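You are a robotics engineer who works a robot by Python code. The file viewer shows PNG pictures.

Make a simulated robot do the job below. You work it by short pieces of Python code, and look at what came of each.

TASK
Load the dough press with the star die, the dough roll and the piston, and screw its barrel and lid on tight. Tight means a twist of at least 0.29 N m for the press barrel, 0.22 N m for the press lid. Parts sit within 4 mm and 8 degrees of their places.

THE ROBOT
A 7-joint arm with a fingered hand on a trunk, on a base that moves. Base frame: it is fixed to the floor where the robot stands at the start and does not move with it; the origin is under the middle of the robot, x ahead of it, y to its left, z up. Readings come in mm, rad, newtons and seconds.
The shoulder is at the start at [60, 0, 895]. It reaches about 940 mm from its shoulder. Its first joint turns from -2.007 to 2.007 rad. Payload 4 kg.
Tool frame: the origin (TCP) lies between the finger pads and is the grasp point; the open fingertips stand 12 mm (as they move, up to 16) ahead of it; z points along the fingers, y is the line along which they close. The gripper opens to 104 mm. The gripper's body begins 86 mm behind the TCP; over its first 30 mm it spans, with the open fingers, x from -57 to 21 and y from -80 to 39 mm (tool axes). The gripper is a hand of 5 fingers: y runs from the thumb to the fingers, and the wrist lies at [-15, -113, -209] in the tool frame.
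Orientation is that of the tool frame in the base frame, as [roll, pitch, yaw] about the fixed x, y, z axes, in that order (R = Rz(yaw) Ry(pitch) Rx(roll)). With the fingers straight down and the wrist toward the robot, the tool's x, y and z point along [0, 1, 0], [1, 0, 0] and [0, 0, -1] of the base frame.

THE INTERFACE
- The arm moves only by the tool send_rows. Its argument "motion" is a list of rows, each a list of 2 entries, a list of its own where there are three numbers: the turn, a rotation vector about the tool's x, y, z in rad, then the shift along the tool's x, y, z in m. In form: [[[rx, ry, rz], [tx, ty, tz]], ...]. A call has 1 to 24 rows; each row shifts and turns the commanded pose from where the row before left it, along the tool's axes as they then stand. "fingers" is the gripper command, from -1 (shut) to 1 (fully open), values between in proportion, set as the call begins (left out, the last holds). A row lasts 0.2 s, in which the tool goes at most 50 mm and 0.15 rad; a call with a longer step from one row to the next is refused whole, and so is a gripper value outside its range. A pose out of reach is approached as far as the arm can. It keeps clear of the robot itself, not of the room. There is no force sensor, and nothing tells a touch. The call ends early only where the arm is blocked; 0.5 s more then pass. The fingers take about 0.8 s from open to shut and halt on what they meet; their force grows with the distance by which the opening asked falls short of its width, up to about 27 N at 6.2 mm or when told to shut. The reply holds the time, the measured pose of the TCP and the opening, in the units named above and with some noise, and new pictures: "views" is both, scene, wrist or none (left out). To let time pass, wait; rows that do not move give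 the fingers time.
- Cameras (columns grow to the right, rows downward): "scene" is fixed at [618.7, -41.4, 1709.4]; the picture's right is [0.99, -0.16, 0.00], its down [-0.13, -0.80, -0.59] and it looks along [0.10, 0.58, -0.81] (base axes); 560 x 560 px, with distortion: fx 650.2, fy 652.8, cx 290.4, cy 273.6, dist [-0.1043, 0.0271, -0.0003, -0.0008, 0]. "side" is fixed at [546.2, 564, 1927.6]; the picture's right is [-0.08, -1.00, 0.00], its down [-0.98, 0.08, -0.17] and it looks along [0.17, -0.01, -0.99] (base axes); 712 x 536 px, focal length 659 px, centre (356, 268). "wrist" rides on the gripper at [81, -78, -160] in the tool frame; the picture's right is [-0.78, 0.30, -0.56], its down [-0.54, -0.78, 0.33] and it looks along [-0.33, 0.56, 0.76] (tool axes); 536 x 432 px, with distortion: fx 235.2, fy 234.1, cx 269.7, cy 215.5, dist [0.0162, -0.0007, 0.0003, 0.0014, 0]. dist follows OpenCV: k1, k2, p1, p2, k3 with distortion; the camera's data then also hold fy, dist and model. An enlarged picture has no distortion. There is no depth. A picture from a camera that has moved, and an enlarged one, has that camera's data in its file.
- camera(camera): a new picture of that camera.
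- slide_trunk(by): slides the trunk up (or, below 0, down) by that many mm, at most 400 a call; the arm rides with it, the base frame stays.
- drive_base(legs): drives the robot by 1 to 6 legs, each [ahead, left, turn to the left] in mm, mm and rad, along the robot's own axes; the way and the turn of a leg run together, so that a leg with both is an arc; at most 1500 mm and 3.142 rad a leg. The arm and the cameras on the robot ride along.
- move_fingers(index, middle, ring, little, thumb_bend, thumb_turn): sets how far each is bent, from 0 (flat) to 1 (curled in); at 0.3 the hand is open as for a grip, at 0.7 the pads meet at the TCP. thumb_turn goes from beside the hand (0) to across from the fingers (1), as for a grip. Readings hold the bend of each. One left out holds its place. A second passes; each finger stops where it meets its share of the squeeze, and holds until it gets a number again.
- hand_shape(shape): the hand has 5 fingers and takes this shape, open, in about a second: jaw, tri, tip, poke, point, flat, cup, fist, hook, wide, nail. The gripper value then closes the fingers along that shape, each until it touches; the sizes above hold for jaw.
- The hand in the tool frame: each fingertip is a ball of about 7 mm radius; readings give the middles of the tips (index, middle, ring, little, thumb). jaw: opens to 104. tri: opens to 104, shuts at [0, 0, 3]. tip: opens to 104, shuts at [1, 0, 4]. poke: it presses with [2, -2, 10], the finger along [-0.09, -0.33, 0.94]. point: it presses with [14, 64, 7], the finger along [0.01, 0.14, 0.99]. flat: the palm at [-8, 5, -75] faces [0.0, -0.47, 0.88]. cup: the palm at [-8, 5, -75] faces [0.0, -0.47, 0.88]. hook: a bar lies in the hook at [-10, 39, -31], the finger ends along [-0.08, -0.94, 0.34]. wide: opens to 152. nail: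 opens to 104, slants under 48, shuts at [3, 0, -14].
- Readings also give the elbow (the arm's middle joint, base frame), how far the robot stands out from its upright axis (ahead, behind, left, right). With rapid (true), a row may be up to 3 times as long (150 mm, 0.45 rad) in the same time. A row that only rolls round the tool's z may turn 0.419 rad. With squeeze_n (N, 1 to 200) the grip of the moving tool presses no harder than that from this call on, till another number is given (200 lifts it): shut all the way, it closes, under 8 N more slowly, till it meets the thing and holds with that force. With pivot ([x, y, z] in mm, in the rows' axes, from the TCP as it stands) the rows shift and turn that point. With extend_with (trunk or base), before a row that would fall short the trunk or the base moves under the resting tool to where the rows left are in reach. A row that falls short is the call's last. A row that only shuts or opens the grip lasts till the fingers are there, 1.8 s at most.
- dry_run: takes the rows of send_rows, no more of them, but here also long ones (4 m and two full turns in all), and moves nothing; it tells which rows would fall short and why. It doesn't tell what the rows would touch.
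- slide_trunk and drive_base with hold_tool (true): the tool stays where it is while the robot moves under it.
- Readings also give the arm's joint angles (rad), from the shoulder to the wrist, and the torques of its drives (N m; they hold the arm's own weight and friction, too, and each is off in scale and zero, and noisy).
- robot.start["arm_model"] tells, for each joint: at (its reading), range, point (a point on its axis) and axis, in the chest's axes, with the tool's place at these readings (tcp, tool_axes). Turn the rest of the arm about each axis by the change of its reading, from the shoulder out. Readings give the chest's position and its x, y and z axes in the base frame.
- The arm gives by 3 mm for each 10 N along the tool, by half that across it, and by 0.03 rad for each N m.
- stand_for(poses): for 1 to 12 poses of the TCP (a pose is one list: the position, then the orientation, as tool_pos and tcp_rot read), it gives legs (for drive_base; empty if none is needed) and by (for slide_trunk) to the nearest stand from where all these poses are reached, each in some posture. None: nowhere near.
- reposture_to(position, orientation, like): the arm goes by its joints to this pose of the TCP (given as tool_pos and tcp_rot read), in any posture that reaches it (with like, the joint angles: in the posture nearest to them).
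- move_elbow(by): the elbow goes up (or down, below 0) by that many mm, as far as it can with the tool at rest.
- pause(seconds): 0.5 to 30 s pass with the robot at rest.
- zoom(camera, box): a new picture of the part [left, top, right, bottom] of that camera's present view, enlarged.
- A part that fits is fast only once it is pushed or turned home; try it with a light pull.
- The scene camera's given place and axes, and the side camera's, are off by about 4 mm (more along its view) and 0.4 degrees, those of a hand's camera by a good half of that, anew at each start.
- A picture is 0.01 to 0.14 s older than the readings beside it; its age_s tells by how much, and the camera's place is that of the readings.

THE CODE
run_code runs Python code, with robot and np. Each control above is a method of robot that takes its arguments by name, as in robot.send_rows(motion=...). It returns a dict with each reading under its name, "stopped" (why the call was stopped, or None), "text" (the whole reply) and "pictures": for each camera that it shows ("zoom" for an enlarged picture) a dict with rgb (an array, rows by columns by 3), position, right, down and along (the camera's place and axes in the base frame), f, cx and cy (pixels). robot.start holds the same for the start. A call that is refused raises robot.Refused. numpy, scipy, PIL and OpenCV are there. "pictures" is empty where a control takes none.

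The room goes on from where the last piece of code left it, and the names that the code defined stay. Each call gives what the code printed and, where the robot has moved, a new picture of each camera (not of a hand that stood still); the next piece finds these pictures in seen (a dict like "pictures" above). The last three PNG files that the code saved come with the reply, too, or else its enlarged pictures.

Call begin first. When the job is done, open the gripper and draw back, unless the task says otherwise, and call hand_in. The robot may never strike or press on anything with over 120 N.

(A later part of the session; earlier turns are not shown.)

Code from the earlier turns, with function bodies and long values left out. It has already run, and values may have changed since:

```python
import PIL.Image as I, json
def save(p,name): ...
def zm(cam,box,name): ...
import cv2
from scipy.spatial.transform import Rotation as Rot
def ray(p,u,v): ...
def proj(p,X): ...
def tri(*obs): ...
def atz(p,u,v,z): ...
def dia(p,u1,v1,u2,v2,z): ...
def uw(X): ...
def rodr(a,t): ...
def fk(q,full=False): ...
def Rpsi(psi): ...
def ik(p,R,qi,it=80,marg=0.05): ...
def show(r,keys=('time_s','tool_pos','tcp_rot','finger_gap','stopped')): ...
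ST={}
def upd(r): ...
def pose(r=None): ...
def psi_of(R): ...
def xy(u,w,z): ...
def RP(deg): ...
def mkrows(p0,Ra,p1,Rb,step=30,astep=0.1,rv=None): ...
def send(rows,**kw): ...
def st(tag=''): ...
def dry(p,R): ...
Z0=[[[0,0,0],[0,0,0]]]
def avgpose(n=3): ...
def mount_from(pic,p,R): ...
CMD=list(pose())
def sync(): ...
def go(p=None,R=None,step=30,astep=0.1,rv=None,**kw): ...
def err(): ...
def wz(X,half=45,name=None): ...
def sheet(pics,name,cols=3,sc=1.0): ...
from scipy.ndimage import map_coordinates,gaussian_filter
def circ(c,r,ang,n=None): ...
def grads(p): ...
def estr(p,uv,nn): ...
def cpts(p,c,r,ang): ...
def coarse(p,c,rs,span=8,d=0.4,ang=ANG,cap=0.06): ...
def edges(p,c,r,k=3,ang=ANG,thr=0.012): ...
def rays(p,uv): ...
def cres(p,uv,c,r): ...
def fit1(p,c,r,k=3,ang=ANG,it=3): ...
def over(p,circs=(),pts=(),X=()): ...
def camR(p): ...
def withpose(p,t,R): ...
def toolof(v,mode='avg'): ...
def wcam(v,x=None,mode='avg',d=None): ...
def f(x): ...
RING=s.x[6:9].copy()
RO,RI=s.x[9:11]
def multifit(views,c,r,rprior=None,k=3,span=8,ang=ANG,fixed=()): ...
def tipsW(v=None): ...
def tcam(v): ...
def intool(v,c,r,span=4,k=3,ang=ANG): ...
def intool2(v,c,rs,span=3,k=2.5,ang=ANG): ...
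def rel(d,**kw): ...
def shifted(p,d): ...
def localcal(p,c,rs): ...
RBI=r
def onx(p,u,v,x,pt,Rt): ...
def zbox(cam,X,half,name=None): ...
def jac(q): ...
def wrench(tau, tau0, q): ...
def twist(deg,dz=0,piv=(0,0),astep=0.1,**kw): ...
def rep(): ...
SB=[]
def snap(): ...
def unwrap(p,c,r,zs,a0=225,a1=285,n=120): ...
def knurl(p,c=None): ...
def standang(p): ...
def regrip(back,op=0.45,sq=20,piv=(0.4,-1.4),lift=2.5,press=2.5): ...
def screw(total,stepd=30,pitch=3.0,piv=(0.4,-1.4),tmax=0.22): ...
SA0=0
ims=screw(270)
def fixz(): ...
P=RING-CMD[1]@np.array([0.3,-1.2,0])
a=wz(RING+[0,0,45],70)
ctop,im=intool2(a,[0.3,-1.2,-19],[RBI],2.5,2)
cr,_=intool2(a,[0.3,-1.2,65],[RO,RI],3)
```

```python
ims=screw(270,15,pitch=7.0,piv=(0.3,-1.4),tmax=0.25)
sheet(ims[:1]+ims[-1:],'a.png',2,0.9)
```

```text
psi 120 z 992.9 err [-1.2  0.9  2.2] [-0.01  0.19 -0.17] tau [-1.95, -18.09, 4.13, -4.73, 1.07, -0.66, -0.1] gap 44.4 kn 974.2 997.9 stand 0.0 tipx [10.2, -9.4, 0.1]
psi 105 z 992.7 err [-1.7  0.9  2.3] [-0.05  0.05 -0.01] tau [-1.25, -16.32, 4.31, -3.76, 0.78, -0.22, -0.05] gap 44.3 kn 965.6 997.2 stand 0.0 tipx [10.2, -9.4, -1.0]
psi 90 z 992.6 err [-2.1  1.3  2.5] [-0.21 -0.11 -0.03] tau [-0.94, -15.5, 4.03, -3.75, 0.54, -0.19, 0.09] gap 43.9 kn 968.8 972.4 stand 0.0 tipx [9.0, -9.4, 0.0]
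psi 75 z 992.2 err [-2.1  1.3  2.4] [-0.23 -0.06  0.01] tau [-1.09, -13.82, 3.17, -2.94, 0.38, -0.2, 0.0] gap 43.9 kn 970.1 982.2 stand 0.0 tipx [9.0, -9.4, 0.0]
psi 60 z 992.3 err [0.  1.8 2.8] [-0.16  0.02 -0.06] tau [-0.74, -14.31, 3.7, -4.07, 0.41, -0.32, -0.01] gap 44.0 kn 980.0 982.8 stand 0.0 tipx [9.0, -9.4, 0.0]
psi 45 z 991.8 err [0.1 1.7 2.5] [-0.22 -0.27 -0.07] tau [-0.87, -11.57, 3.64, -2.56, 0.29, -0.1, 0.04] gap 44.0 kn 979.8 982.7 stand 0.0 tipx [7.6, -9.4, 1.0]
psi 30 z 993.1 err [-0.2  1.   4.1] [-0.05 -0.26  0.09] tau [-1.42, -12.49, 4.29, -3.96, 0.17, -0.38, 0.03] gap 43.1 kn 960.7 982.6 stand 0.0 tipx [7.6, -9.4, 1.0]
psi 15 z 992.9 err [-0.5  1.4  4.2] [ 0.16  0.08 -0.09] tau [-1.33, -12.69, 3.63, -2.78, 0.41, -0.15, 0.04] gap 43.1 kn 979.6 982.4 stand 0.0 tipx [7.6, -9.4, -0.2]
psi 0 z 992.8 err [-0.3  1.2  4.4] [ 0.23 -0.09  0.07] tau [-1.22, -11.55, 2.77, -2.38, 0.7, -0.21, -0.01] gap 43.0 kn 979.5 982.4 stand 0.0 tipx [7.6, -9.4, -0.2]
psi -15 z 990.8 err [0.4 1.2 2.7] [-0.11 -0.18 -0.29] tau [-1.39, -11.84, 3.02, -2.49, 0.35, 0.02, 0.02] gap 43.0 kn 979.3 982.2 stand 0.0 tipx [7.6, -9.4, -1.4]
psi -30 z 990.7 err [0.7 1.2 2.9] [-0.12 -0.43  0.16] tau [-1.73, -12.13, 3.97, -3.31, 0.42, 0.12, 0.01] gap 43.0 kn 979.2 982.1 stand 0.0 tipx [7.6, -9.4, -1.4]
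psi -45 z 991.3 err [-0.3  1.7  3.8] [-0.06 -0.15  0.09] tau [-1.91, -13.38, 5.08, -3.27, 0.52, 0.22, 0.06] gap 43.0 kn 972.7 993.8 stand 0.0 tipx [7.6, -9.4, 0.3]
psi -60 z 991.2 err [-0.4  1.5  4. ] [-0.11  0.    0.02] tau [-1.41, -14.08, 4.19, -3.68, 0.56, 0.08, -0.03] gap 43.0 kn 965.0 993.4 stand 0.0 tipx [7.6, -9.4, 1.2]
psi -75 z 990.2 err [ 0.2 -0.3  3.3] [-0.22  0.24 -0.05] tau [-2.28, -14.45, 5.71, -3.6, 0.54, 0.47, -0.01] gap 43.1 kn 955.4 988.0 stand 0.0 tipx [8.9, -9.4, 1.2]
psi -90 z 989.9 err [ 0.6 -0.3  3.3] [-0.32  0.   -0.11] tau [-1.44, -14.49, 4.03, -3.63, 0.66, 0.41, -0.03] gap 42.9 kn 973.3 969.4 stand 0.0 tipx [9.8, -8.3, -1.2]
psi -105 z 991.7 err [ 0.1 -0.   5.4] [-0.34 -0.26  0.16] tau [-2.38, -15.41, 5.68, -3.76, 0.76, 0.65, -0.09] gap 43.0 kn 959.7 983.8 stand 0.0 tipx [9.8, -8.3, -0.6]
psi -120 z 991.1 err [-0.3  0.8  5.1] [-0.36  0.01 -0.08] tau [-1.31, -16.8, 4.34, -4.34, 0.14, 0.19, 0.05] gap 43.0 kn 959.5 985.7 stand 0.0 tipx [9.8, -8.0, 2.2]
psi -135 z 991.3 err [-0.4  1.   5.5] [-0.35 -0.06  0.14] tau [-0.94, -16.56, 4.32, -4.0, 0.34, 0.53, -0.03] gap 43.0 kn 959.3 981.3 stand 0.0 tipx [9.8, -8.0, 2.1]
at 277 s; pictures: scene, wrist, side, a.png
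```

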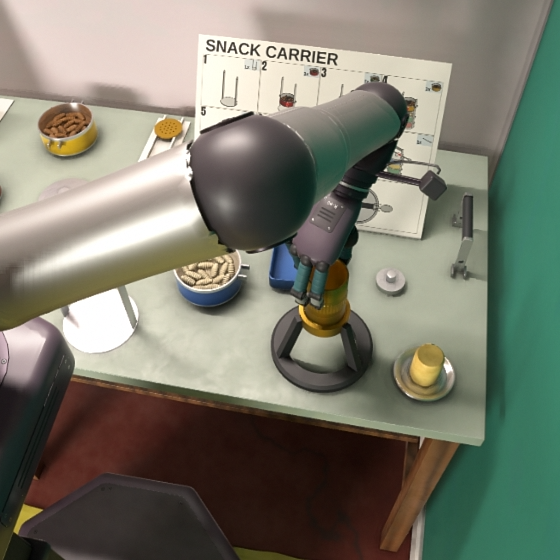

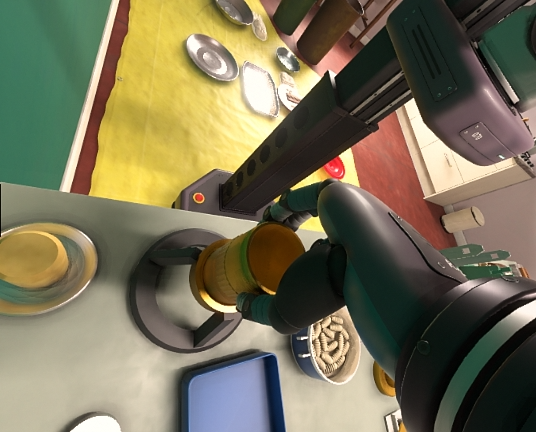

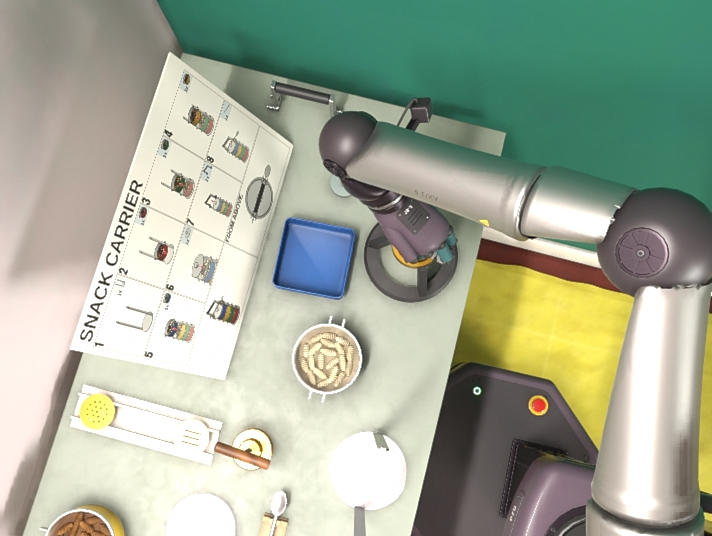

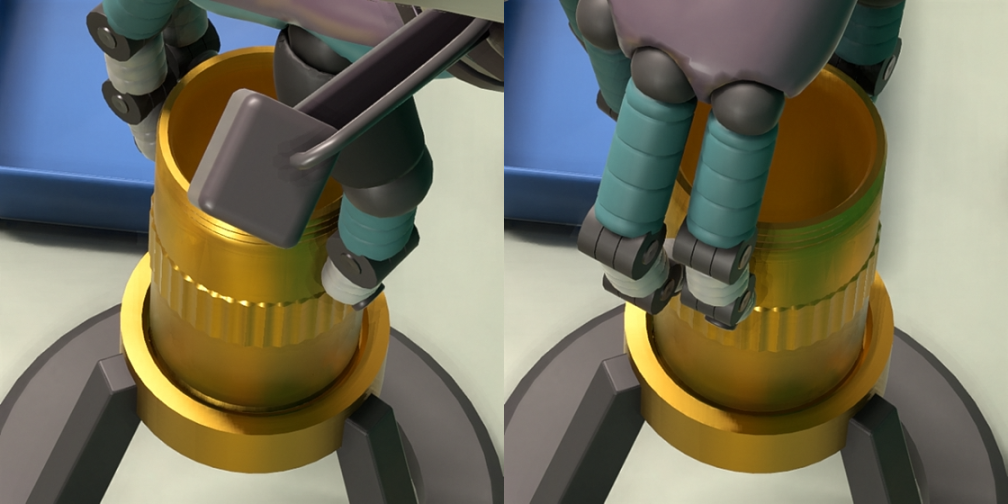

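```python
def reseat(back,z,op=0.45,piv=(0.3,-1.4),press=4,lift=4,c=None):
    c=RING if c is None else c
    rel([0,0,-lift],step=2);send(Z0*3,fingers=op)
    P=c-CMD[1]@np.array([piv[0],piv[1],0]);P[2]=z
    CMD[0][2]=pose()[0][2];go(P,step=3)
    twist(-back,0,piv,astep=0.14);rep()
    send(Z0*5,fingers=-1,squeeze_n=200);rep();rel([0,0,press],step=2);rep()
reseat(270,993)
ims=screw(120,10,pitch=7.0,piv=(0.3,-1.4),tmax=0.25)
sheet(ims[:1]+ims[-1:],'a.png',2,0.9)
```

```text
psi 134.8 cmdz 993.0 z 993.7 err [-0.7  0.6  0.7] [ 0.1  -0.06 -0.16] tau [-1.44, -20.77, 3.89, -6.25, 0.85, 0.33, 0.05] gap 76.4 elb [ 483.3  442.2 1434.1]
psi 134.7 cmdz 993.0 z 993.8 err [-1.   0.5  0.8] [-0.15 -0.06 -0.28] tau [-1.2, -21.57, 5.45, -6.19, 1.29, 0.37, -0.06] gap 43.9 elb [ 483.3  442.2 1434.1]
psi 134.6 cmdz 989.0 z 993.2 err [-1.1  0.6  4.2] [-0.07 -0.15 -0.39] tau [-1.48, -17.55, 4.0, -5.17, 0.79, -0.19, -0.15] gap 43.9 elb [ 485.7  442.6 1429.8]
psi 125 z 992.7 err [-1.7  0.4  3.9] [-0.15 -0.24 -0.02] tau [-1.21, -17.39, 4.16, -4.49, 0.92, -0.45, -0.03] gap 43.6 kn 959.3 997.9 stand 0.0 tipx [10.4, -8.2, -1.2]
psi 115 z 992.6 err [-1.9  0.4  4. ] [-0.19 -0.09  0.42] tau [-0.66, -17.19, 3.83, -4.42, 0.81, -0.52, 0.02] gap 43.4 kn 971.5 996.7 stand 0.0 tipx [10.5, -7.8, -1.8]
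psi 106 z 992.5 err [-1.9  0.5  4.1] [-0.14 -0.04  0.68] tau [-0.99, -16.78, 3.76, -4.7, 1.01, -0.56, 0.2] gap 42.7 kn 959.3 996.6 stand 0.0 tipx [10.5, -7.8, -3.6]
psi 96 z 990.7 err [-1.5  0.6  2.5] [-0.03 -0.    0.94] tau [-0.49, -15.18, 3.53, -4.29, 0.93, -0.73, 0.27] gap 42.1 kn 966.4 997.0 stand 0.0 tipx [10.6, -8.6, -4.6]
halt
at 295 s; pictures: scene, wrist, side, a.png
```

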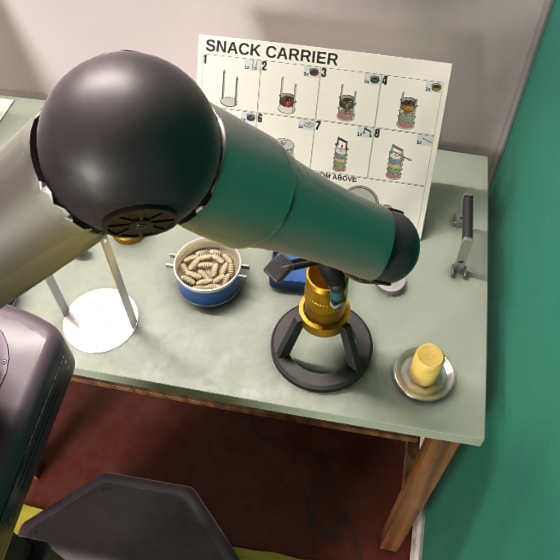

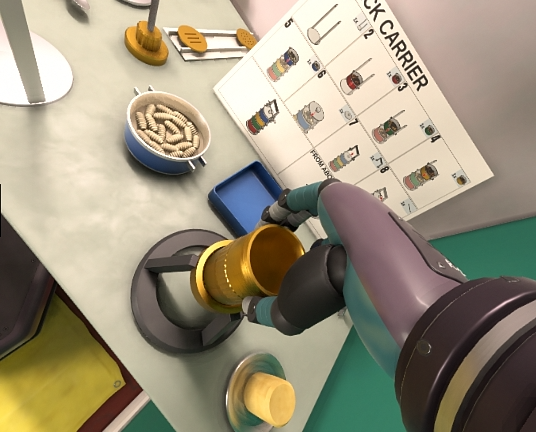

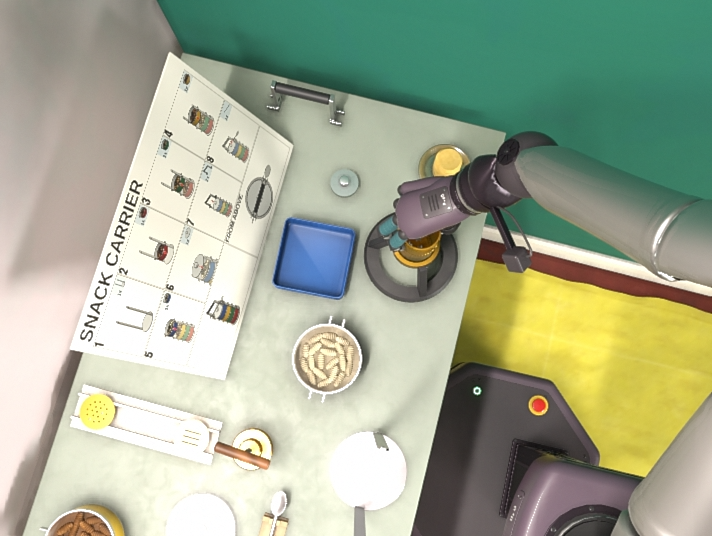

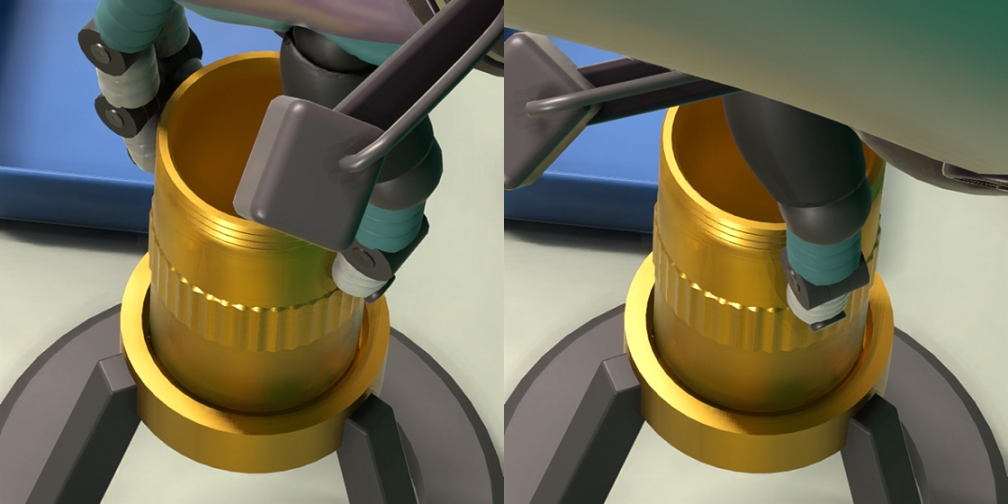

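```python
def knphase(p,z=972,a0=205,a1=250):
    zs=np.arange(z-6,z+4,0.5);u=unwrap(p,RING,29.3,zs,a0,a1,450).mean(0);return u-gaussian_filter(u,40)
def knshift(p0,p1):
    a_,b_=knphase(p0),knphase(p1);sh=np.arange(-45,46);return -sh[np.argmax([(np.roll(a_,s_)*b_)[50:-50].sum() for s_ in sh])]*0.1
prev=SB[-1]
for i in range(4):
    ims=screw(5,5,pitch=12.0,piv=(0.3,-1.4),tmax=0.46);print('    barrel turned cw',knshift(prev,SB[-1]),ST['fingertips']);prev=SB[-1]
    if abs(ST['joint torques'][6])>0.46 or abs(standang(prev))>1.5:break
sheet(SB[-4:],'a.png',2,0.9)
```

```text
psi 91 z 990.4 err [-1.4  0.9  2.3] [0.15 0.06 1.12] tau [-0.58, -16.66, 3.45, -4.93, 1.18, -0.73, 0.42] gap 41.7 kn 967.1 978.9 stand 0.0 tipx [10.6, -9.9, -1.2]
    barrel turned cw -4.5 [[10.6, 28.2, 4.0], [-9.9, 29.9, 4.5], [-25.5, -4.1, -65.5], [-36.2, -5.7, -69.7], [-1.2, -34.9, 2.9]]
psi 86 z 991.1 err [-3.3  0.5  3.2] [0.1  0.16 1.41] tau [-1.53, -15.87, 3.09, -5.42, 1.35, -0.95, 0.45] gap 41.8 kn 967.2 979.8 stand 0.0 tipx [10.6, -9.9, -1.2]
    barrel turned cw 3.1 [[10.6, 28.2, 4.0], [-9.9, 29.9, 4.5], [-25.5, -4.1, -65.5], [-36.2, -5.7, -69.7], [-1.2, -34.9, 2.9]]
psi 82 z 990.9 err [-3.7  0.6  3.2] [0.28 0.07 1.89] tau [-0.14, -16.33, 2.98, -5.2, 1.39, -1.16, 0.56] gap 42.0 kn 959.2 971.3 stand 0.0 tipx [10.7, -9.2, -1.2]
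halt
    barrel turned cw 2.7 [[10.7, 28.5, 3.6], [-9.2, 30.2, 3.9], [-25.5, -4.1, -65.5], [-36.2, -5.7, -69.7], [-1.2, -34.9, 2.9]]
at 297 s; pictures: scene, wrist, side, a.png
```

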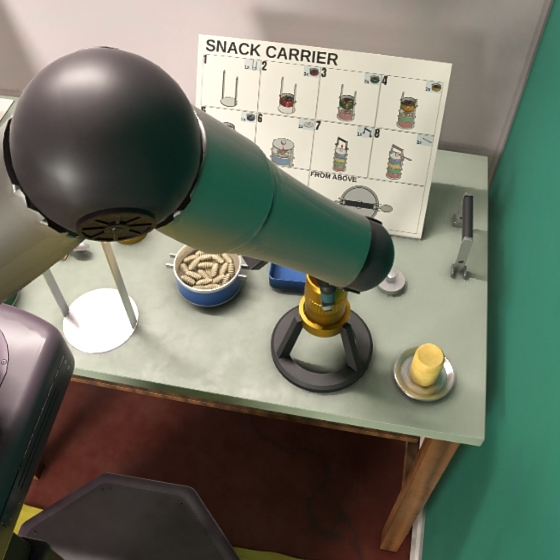

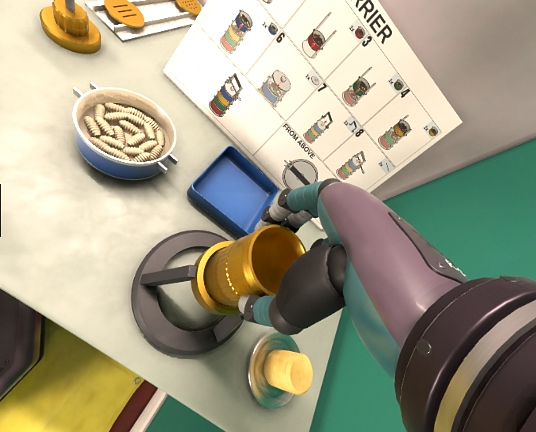

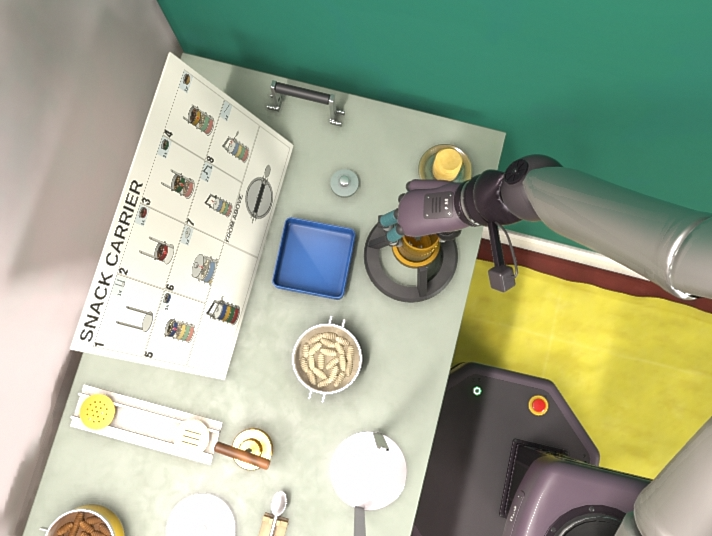

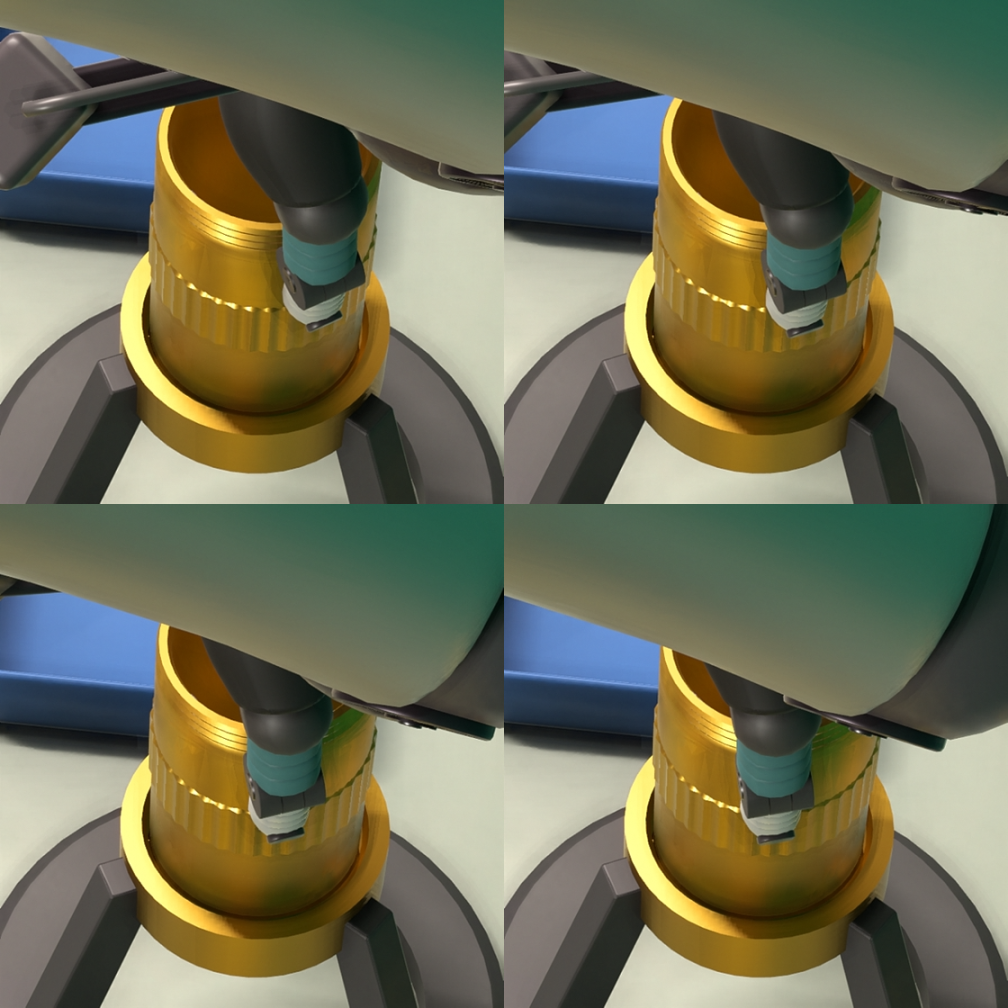

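```python
print('wrench',wrench(ST['joint torques'],[-1.0,-14.7,3.6,-3.35,0.46,-0.2,0.045],ST['joint angles']))
twist(-2,-3,(0.3,-1.4));rep()
send(Z0*4,fingers=0.5);rep()
rel([0,0,-60],step=10);rep()
CMD[0]=pose()[0]
go(xy(640,660,1070),20,step=25);st();print(err())
b=snap();save(b,'a.png');s_=zbox('side',RING+[0,0,50],40,'b');print(knurl(b),standang(b))
```

```text
wrench [-1.68 -0.12 -1.7  -0.35 -0.31  0.94]
psi 83.4 cmdz 990.7 z 991.3 err [-3.6  0.5  0.6] [0.35 0.24 1.43] tau [-0.46, -17.91, 4.97, -6.6, 1.39, -0.49, 0.41] gap 41.7 elb [ 455.5  399.4 1471.3]
psi 81.9 cmdz 990.7 z 991.4 err [-1.7  0.2  0.7] [ 0.14  0.33 -0.06] tau [-0.49, -17.68, 4.31, -5.18, 0.72, 0.05, 0.01] gap 77.6 elb [ 458.2  400.6 1469.6]
psi 81.9 cmdz 1050.7 z 1051.6 err [ 0.6 -0.6  0.9] [ 0.14  0.33 -0.06] tau [-0.44, -17.28, 3.88, -6.43, 0.82, 0.01, 0.02] gap 77.6 elb [ 419.3  396.5 1506.2]
 t 304.4 p [ 818.5  419.7 1067.2] uw [639.  661.7] psi 19.5 tilt [-0.14  0.13] gap 77.6 elb [ 360.8  463.2 1538.4] q [ 1.18  0.53  0.08  1.9   0.84  0.12 -1.02]
(array([-0.4,  1.9, -2.8]), array([ 0.13,  0.14, -0.45]))
(np.float64(959.3), np.float64(981.1)) 0.0
at 304 s; pictures: scene, wrist, side, a.png, b.png
```

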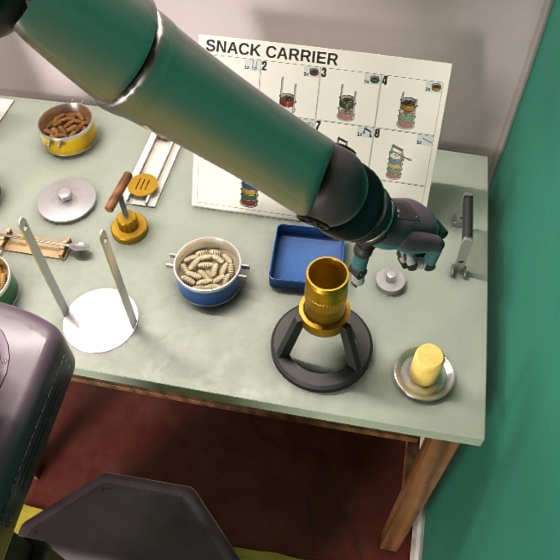

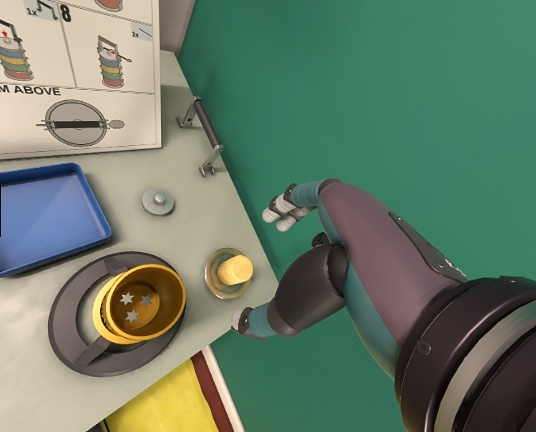

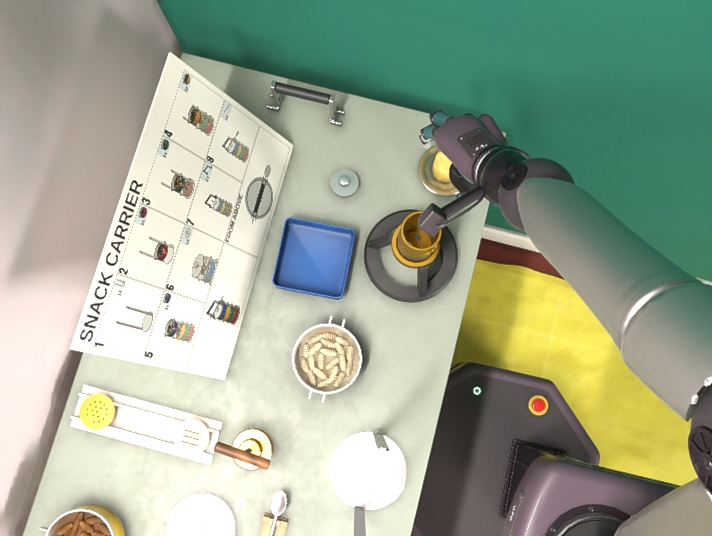

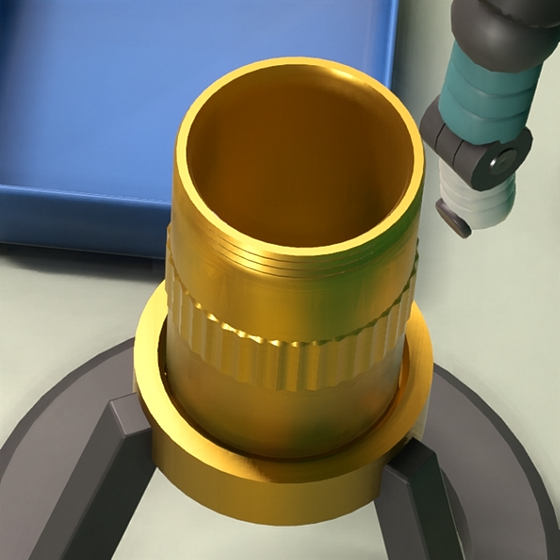

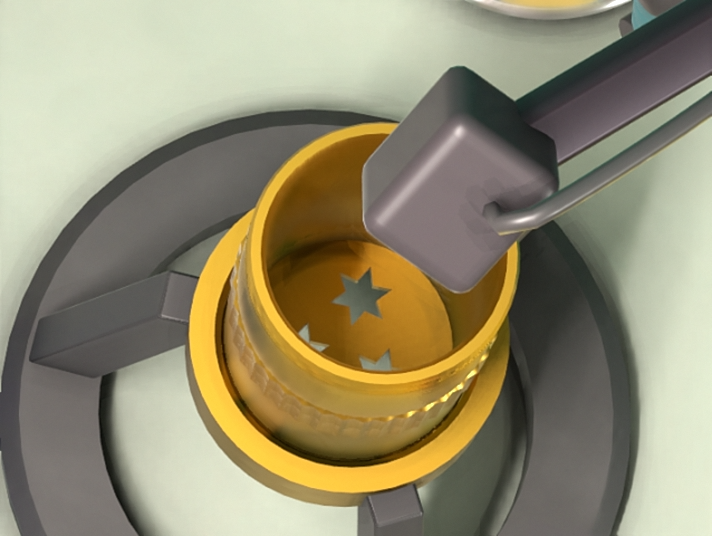

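```python
CMD[0]=CMD[0]+[-0.3,1.2,-2.0];CMD[1]=Rot.from_rotvec([0,0,np.radians(-0.3)]).as_matrix()@CMD[1]
DO=np.array([893.3,381,884.5]);DVs=[]
go(xy(700,640,1070),60,step=25)
for uu,ww,z,psi in ((712,625,1000,60),(725,635,965,75),(730,640,975,45)):
    go(xy(uu,ww,z),psi,step=20);DVs.append(wz(DO-[0,0,20],50));print(err(),uw(ST['elbow']))
sheet([over(wcam(v),circs=[(DO,20)]) for v in DVs],'a.png',3,0.8)
b=zbox('scene',DO-[0,0,30],40);I.fromarray(over(b,circs=[(DO,20),(DO-[0,0,57],23)])).save('b.png')
```

```text
(array([-1. ,  0.7, -0.1]), array([-0.04,  0.22, -0.06])) [ 476.4  401.4 1450. ]
(array([ 0.5,  1.4, -0.2]), array([-0.13,  0.09, -0.16])) [ 505.3  410.1 1397.4]
(array([-1.5,  0.6,  1.3]), array([ 0.14,  0.27, -0.24])) [ 484.   417.2 1439.8]
at 311 s; pictures: scene, wrist, side, a.png, b.png
```

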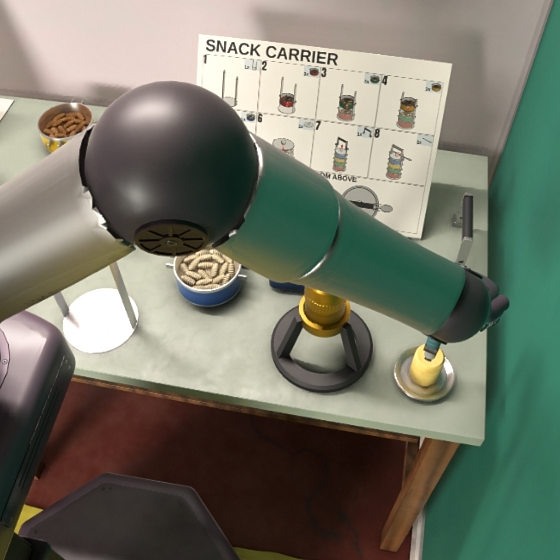

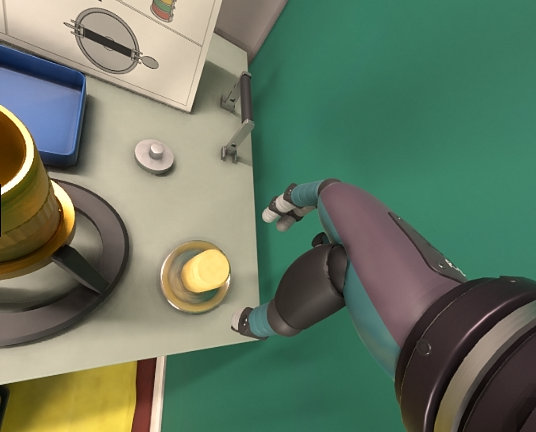

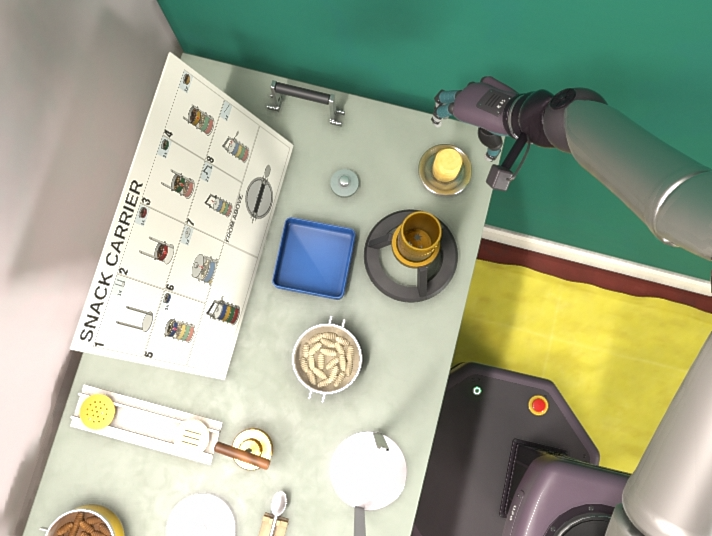

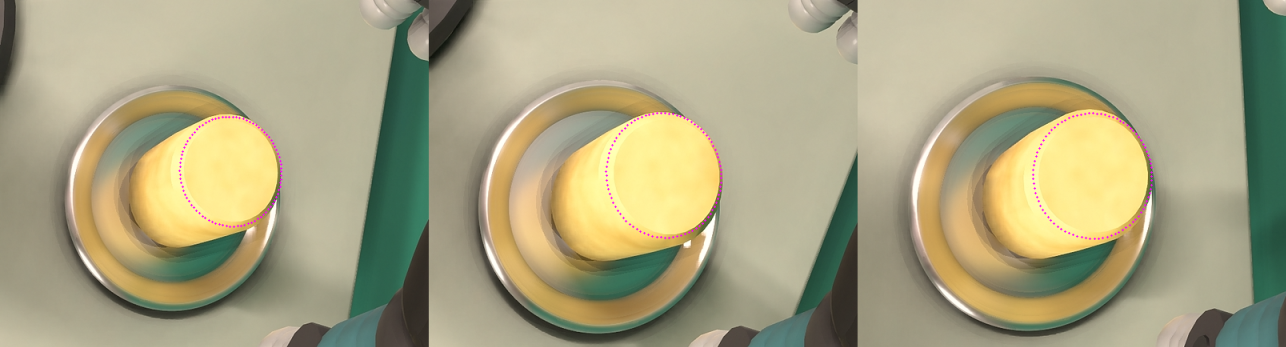

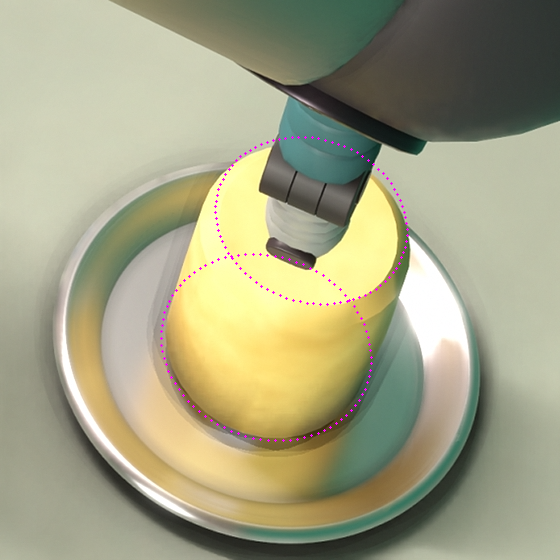

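```python
DO=np.array([893.4,381.5,885.]);R=RP(60)
go(DO+[0,0,25],R,step=12,fingers=0.3);print(err())
a=wz(DO,55);c,im=intool2(a,[0,0,25],[19],3,2)
ims=[over(wcam(a),circs=[(DO,19),(DO-[0,0,57],22.5)])]
if np.linalg.norm(c[:2])<4:
    go(DO+[0,0,-6.5],R,step=6);print(err(),ST['fingertips']);a=wz(DO,65);ims.append(over(wcam(a),circs=[(DO,19),(DO-[0,0,57],22.5)]))
sheet(ims,'a.png',2);zbox('scene',DO-[0,0,10],50,'b');
```

```text
(array([-0.6, -0.5,  3.5]), array([-0.12,  0.2 ,  0.17]))
in tool [-1.8   2.3  31.26] n 63 sd 0.12
(array([-1.3,  0.1,  1.2]), array([-0.25,  0.21,  0.06])) [[9.0, 40.9, 4.6], [-8.5, 40.7, 3.9], [-25.0, -7.0, -54.5], [-36.1, -7.2, -61.6], [0.6, -42.4, 2.5]]
at 314 s; pictures: scene, wrist, side, a.png, b.png
```

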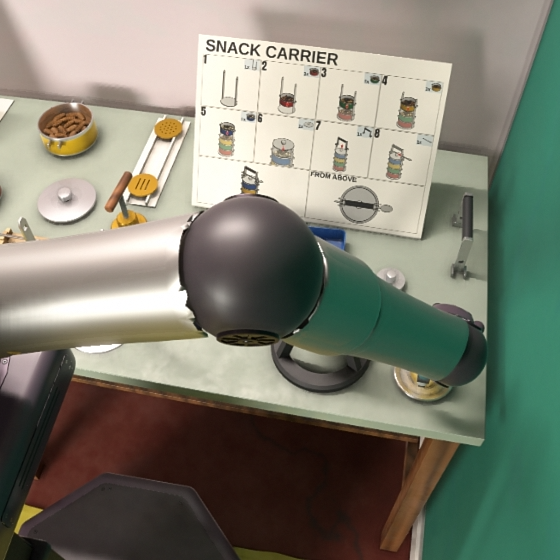

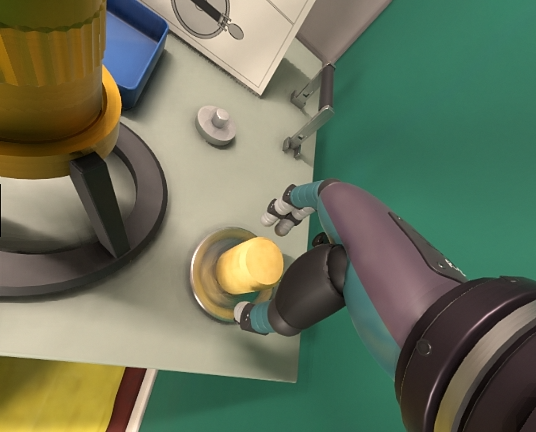

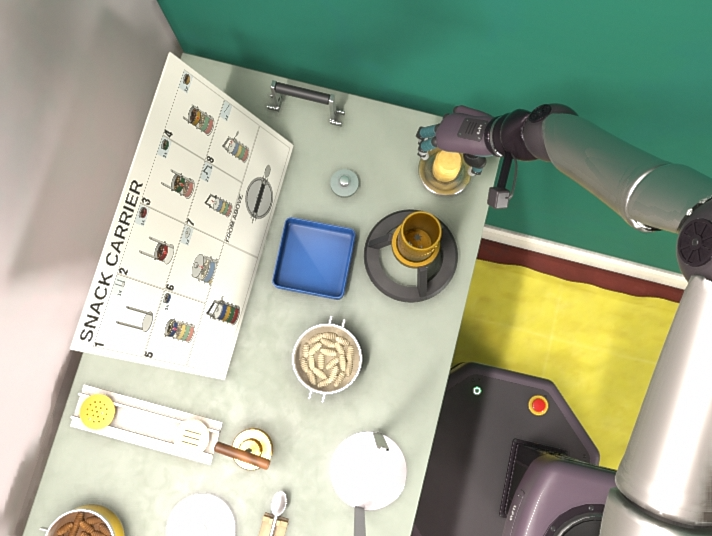

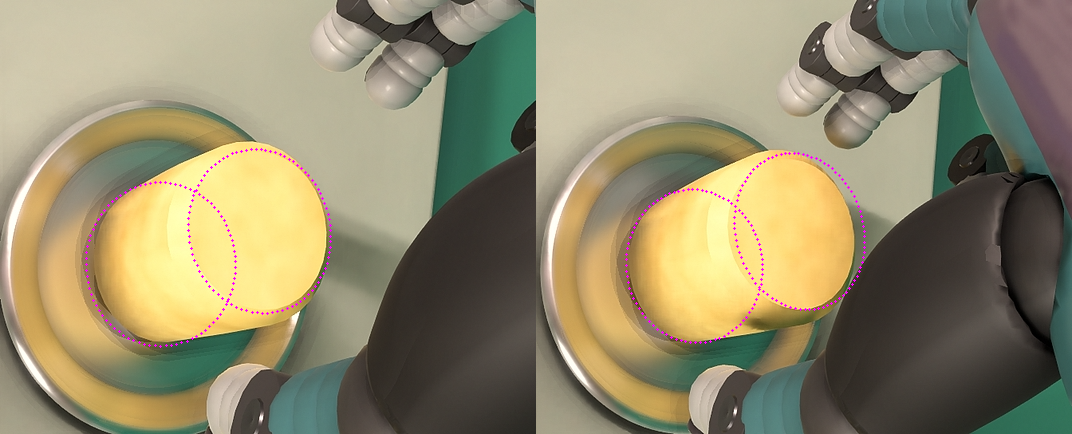

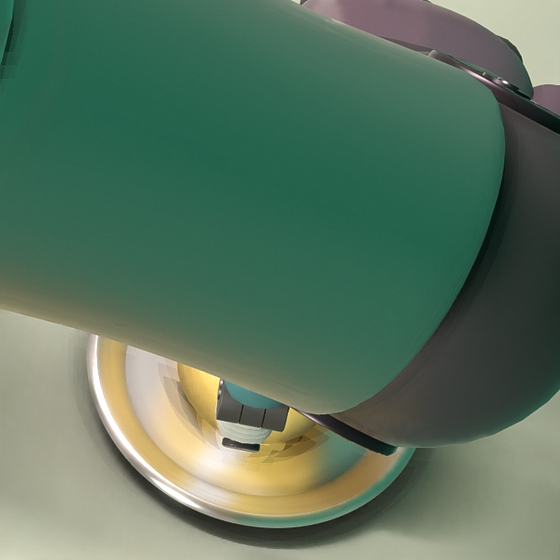

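```python
rel([0.5,0,4.5],step=3);print(err())
send(Z0*3,fingers=0.0,squeeze_n=6)
r=send(Z0*6,fingers=-1,squeeze_n=6);print(r['finger_gap'],r['fingertips'])
a=wz(CMD[0]-[0,0,20],60)
rel([0,0,-15],step=4);print(ST['finger_gap'],ST['fingertips'])
b=wz(CMD[0]-[0,0,20],60)
sheet([a,b],'a.png',2)
```

```text
(array([-0.7,  0.6,  2.1]), array([-0.25,  0.21,  0.06]))
38.9 [[7.6, 25.7, 4.5], [-9.7, 26.5, 3.8], [-24.9, -5.6, -64.5], [-35.3, -6.9, -69.0], [0.4, -27.4, 3.3]]
38.9 [[7.6, 25.7, 4.5], [-9.7, 26.5, 3.8], [-24.7, -4.0, -66.1], [-36.9, -5.9, -70.0], [0.4, -27.4, 3.3]]
at 320 s; pictures: scene, wrist, side, a.png
```

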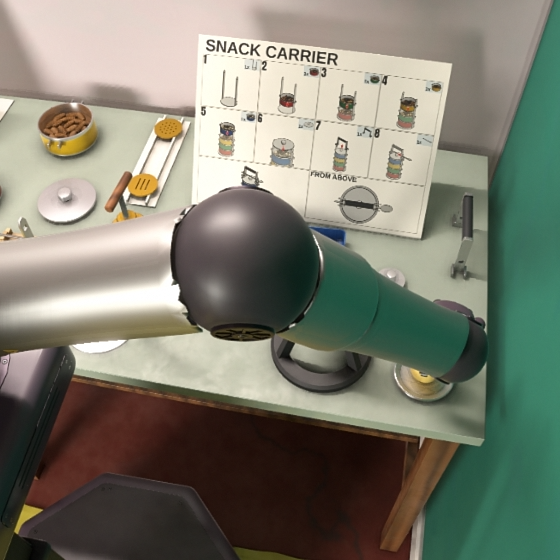

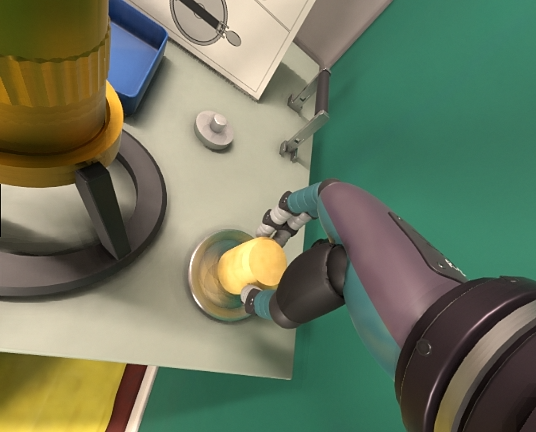

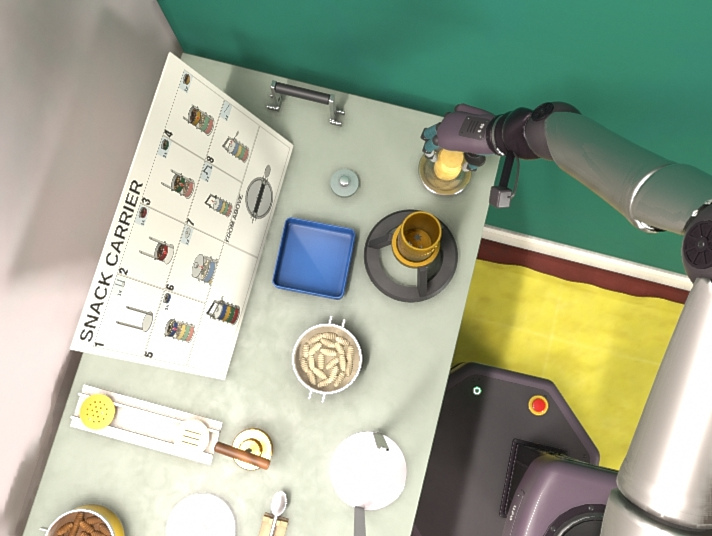

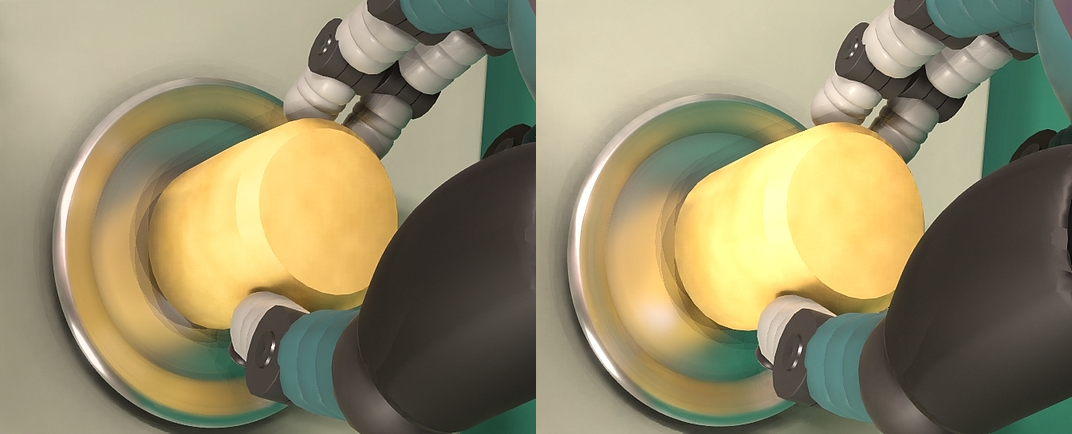

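```python
TOP=np.array([748.8,455.8,1013.])
go(xy(715,650,1105),60,step=18)
R=RP(10);go(TOP+[0,0,90],R,step=18)
go(TOP+[0,0,66],R,step=8);print(err())
a=wz(TOP+[0,0,30],65);cb,im=intool2(a,[0,0,66],[RBI],4,2);cd,im2=intool2(a,[0,0,-7],[18],4,2)
q=tcam(a);F=np.array([1,-1,-1.])
I.fromarray(cv2.resize(over(q,circs=[(cb*F,RBI),(np.array([0,0,-7])*F,18),(np.array([0,0,50])*F,22)]),None,fx=1.5,fy=1.5)).save('a.png')
b=zbox('scene',TOP+[0,0,25],50);I.fromarray(over(b,circs=[(TOP,RBI),(TOP+[0,0,16],22)])).save('b.png')
s_=zbox('side',TOP+[0,0,25],45);I.fromarray(over(s_,circs=[(TOP,RBI),(TOP+[0,0,16],22)])).save('c.png')
```

```text
(array([ 0.7, -0.6,  2.4]), array([-0.1 ,  0.25,  0.1 ]))
in tool [ 0.45 -0.2  65.84] n 71 sd 0.10
in tool [ 0.04 -1.12 -7.71] n 82 sd 0.14
at 326 s; pictures: scene, wrist, side, a.png, b.png, c.png
```

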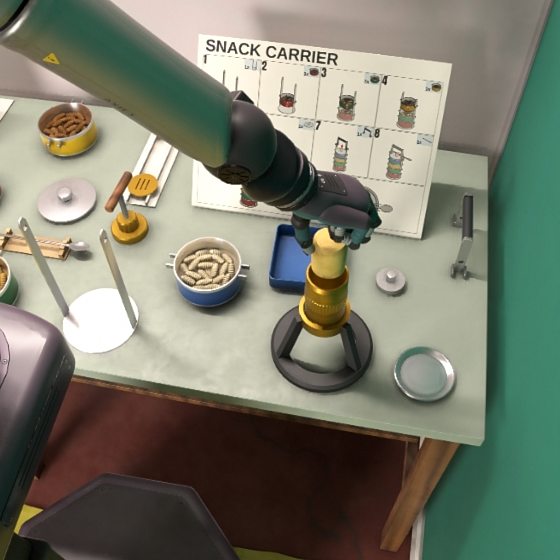

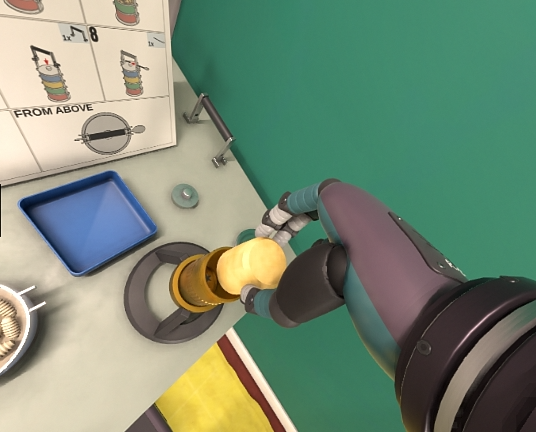

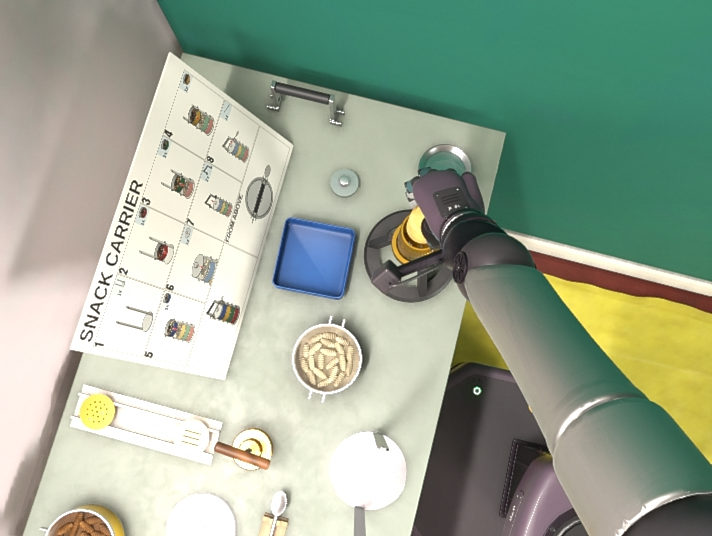

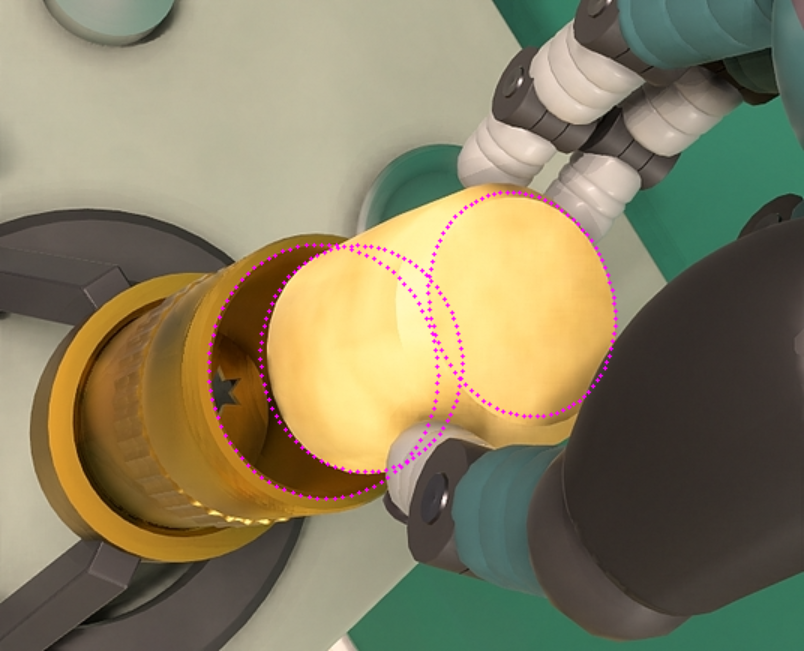

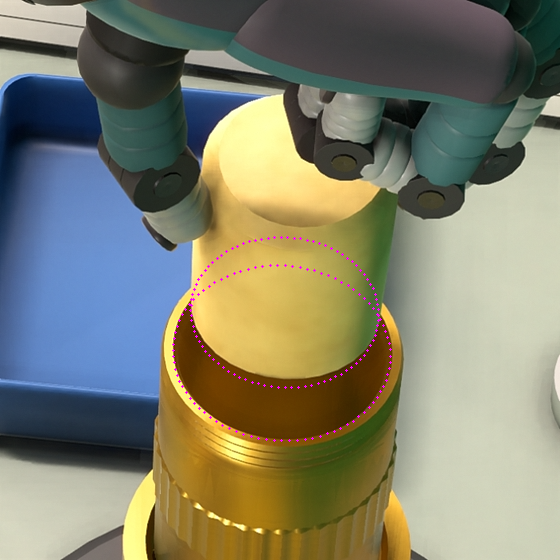

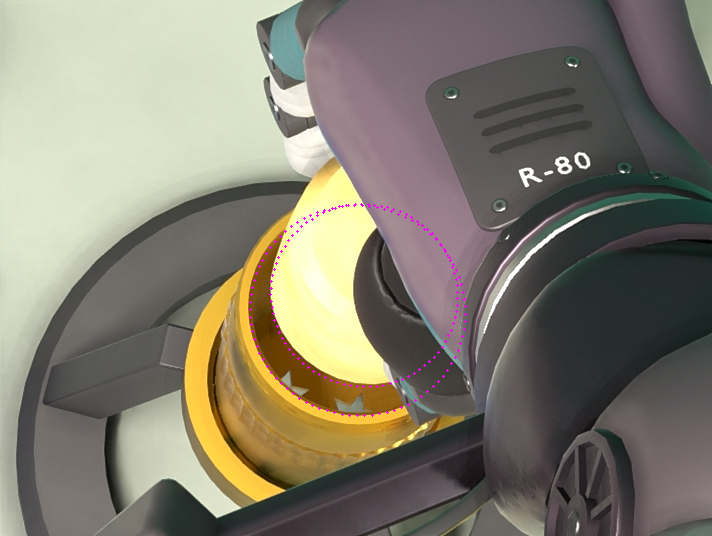

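```python
tau0=np.array(ST['joint torques'])
rel([0.4,0.5,25],step=6);print(err(),ST['joint torques'])
a=wz(TOP+[0,0,15],60);cb,im=intool2(a,[0,-0.7,41],[RBI],3,2)
rel([0,0,cb[2]-13.0],step=5);print(err(),ST['joint torques'],ST['fingertips'])
a=wz(TOP,60);b=zbox('scene',TOP,45)
send(Z0*5,fingers=-1,squeeze_n=1);print(ST['finger_gap'])
a2=wz(TOP,60)
send(Z0*5,fingers=0.1);print(ST['finger_gap'])
rel([0,0,-50],step=12)
go(xy(640,690,1075),15,step=20)
a3=wz(TOP-[0,0,20],60)
sheet([a,a2,a3],'a.png',3,0.8);save(b,'b.png');zbox('side',TOP,40,'c');
```

```text
(array([-1.8,  1. ,  3. ]), array([-0.1 ,  0.25,  0.1 ])) [-0.18, -14.6, -0.34, -6.78, 0.28, -0.86, 0.0]
in tool [-0.01 -0.13 40.56] n 63 sd 0.08
(array([-2.3,  0.2,  3.1]), array([-0.1 ,  0.25,  0.1 ])) [-0.28, -15.35, 0.18, -6.3, 0.19, -0.98, 0.03] [[8.9, 25.8, 4.4], [-8.8, 27.2, 3.1], [-24.7, -4.0, -66.1], [-36.9, -5.9, -70.0], [1.4, -27.1, 3.2]]
38.1
58.3
at 337 s; pictures: scene, wrist, side, a.png, b.png, c.png
```

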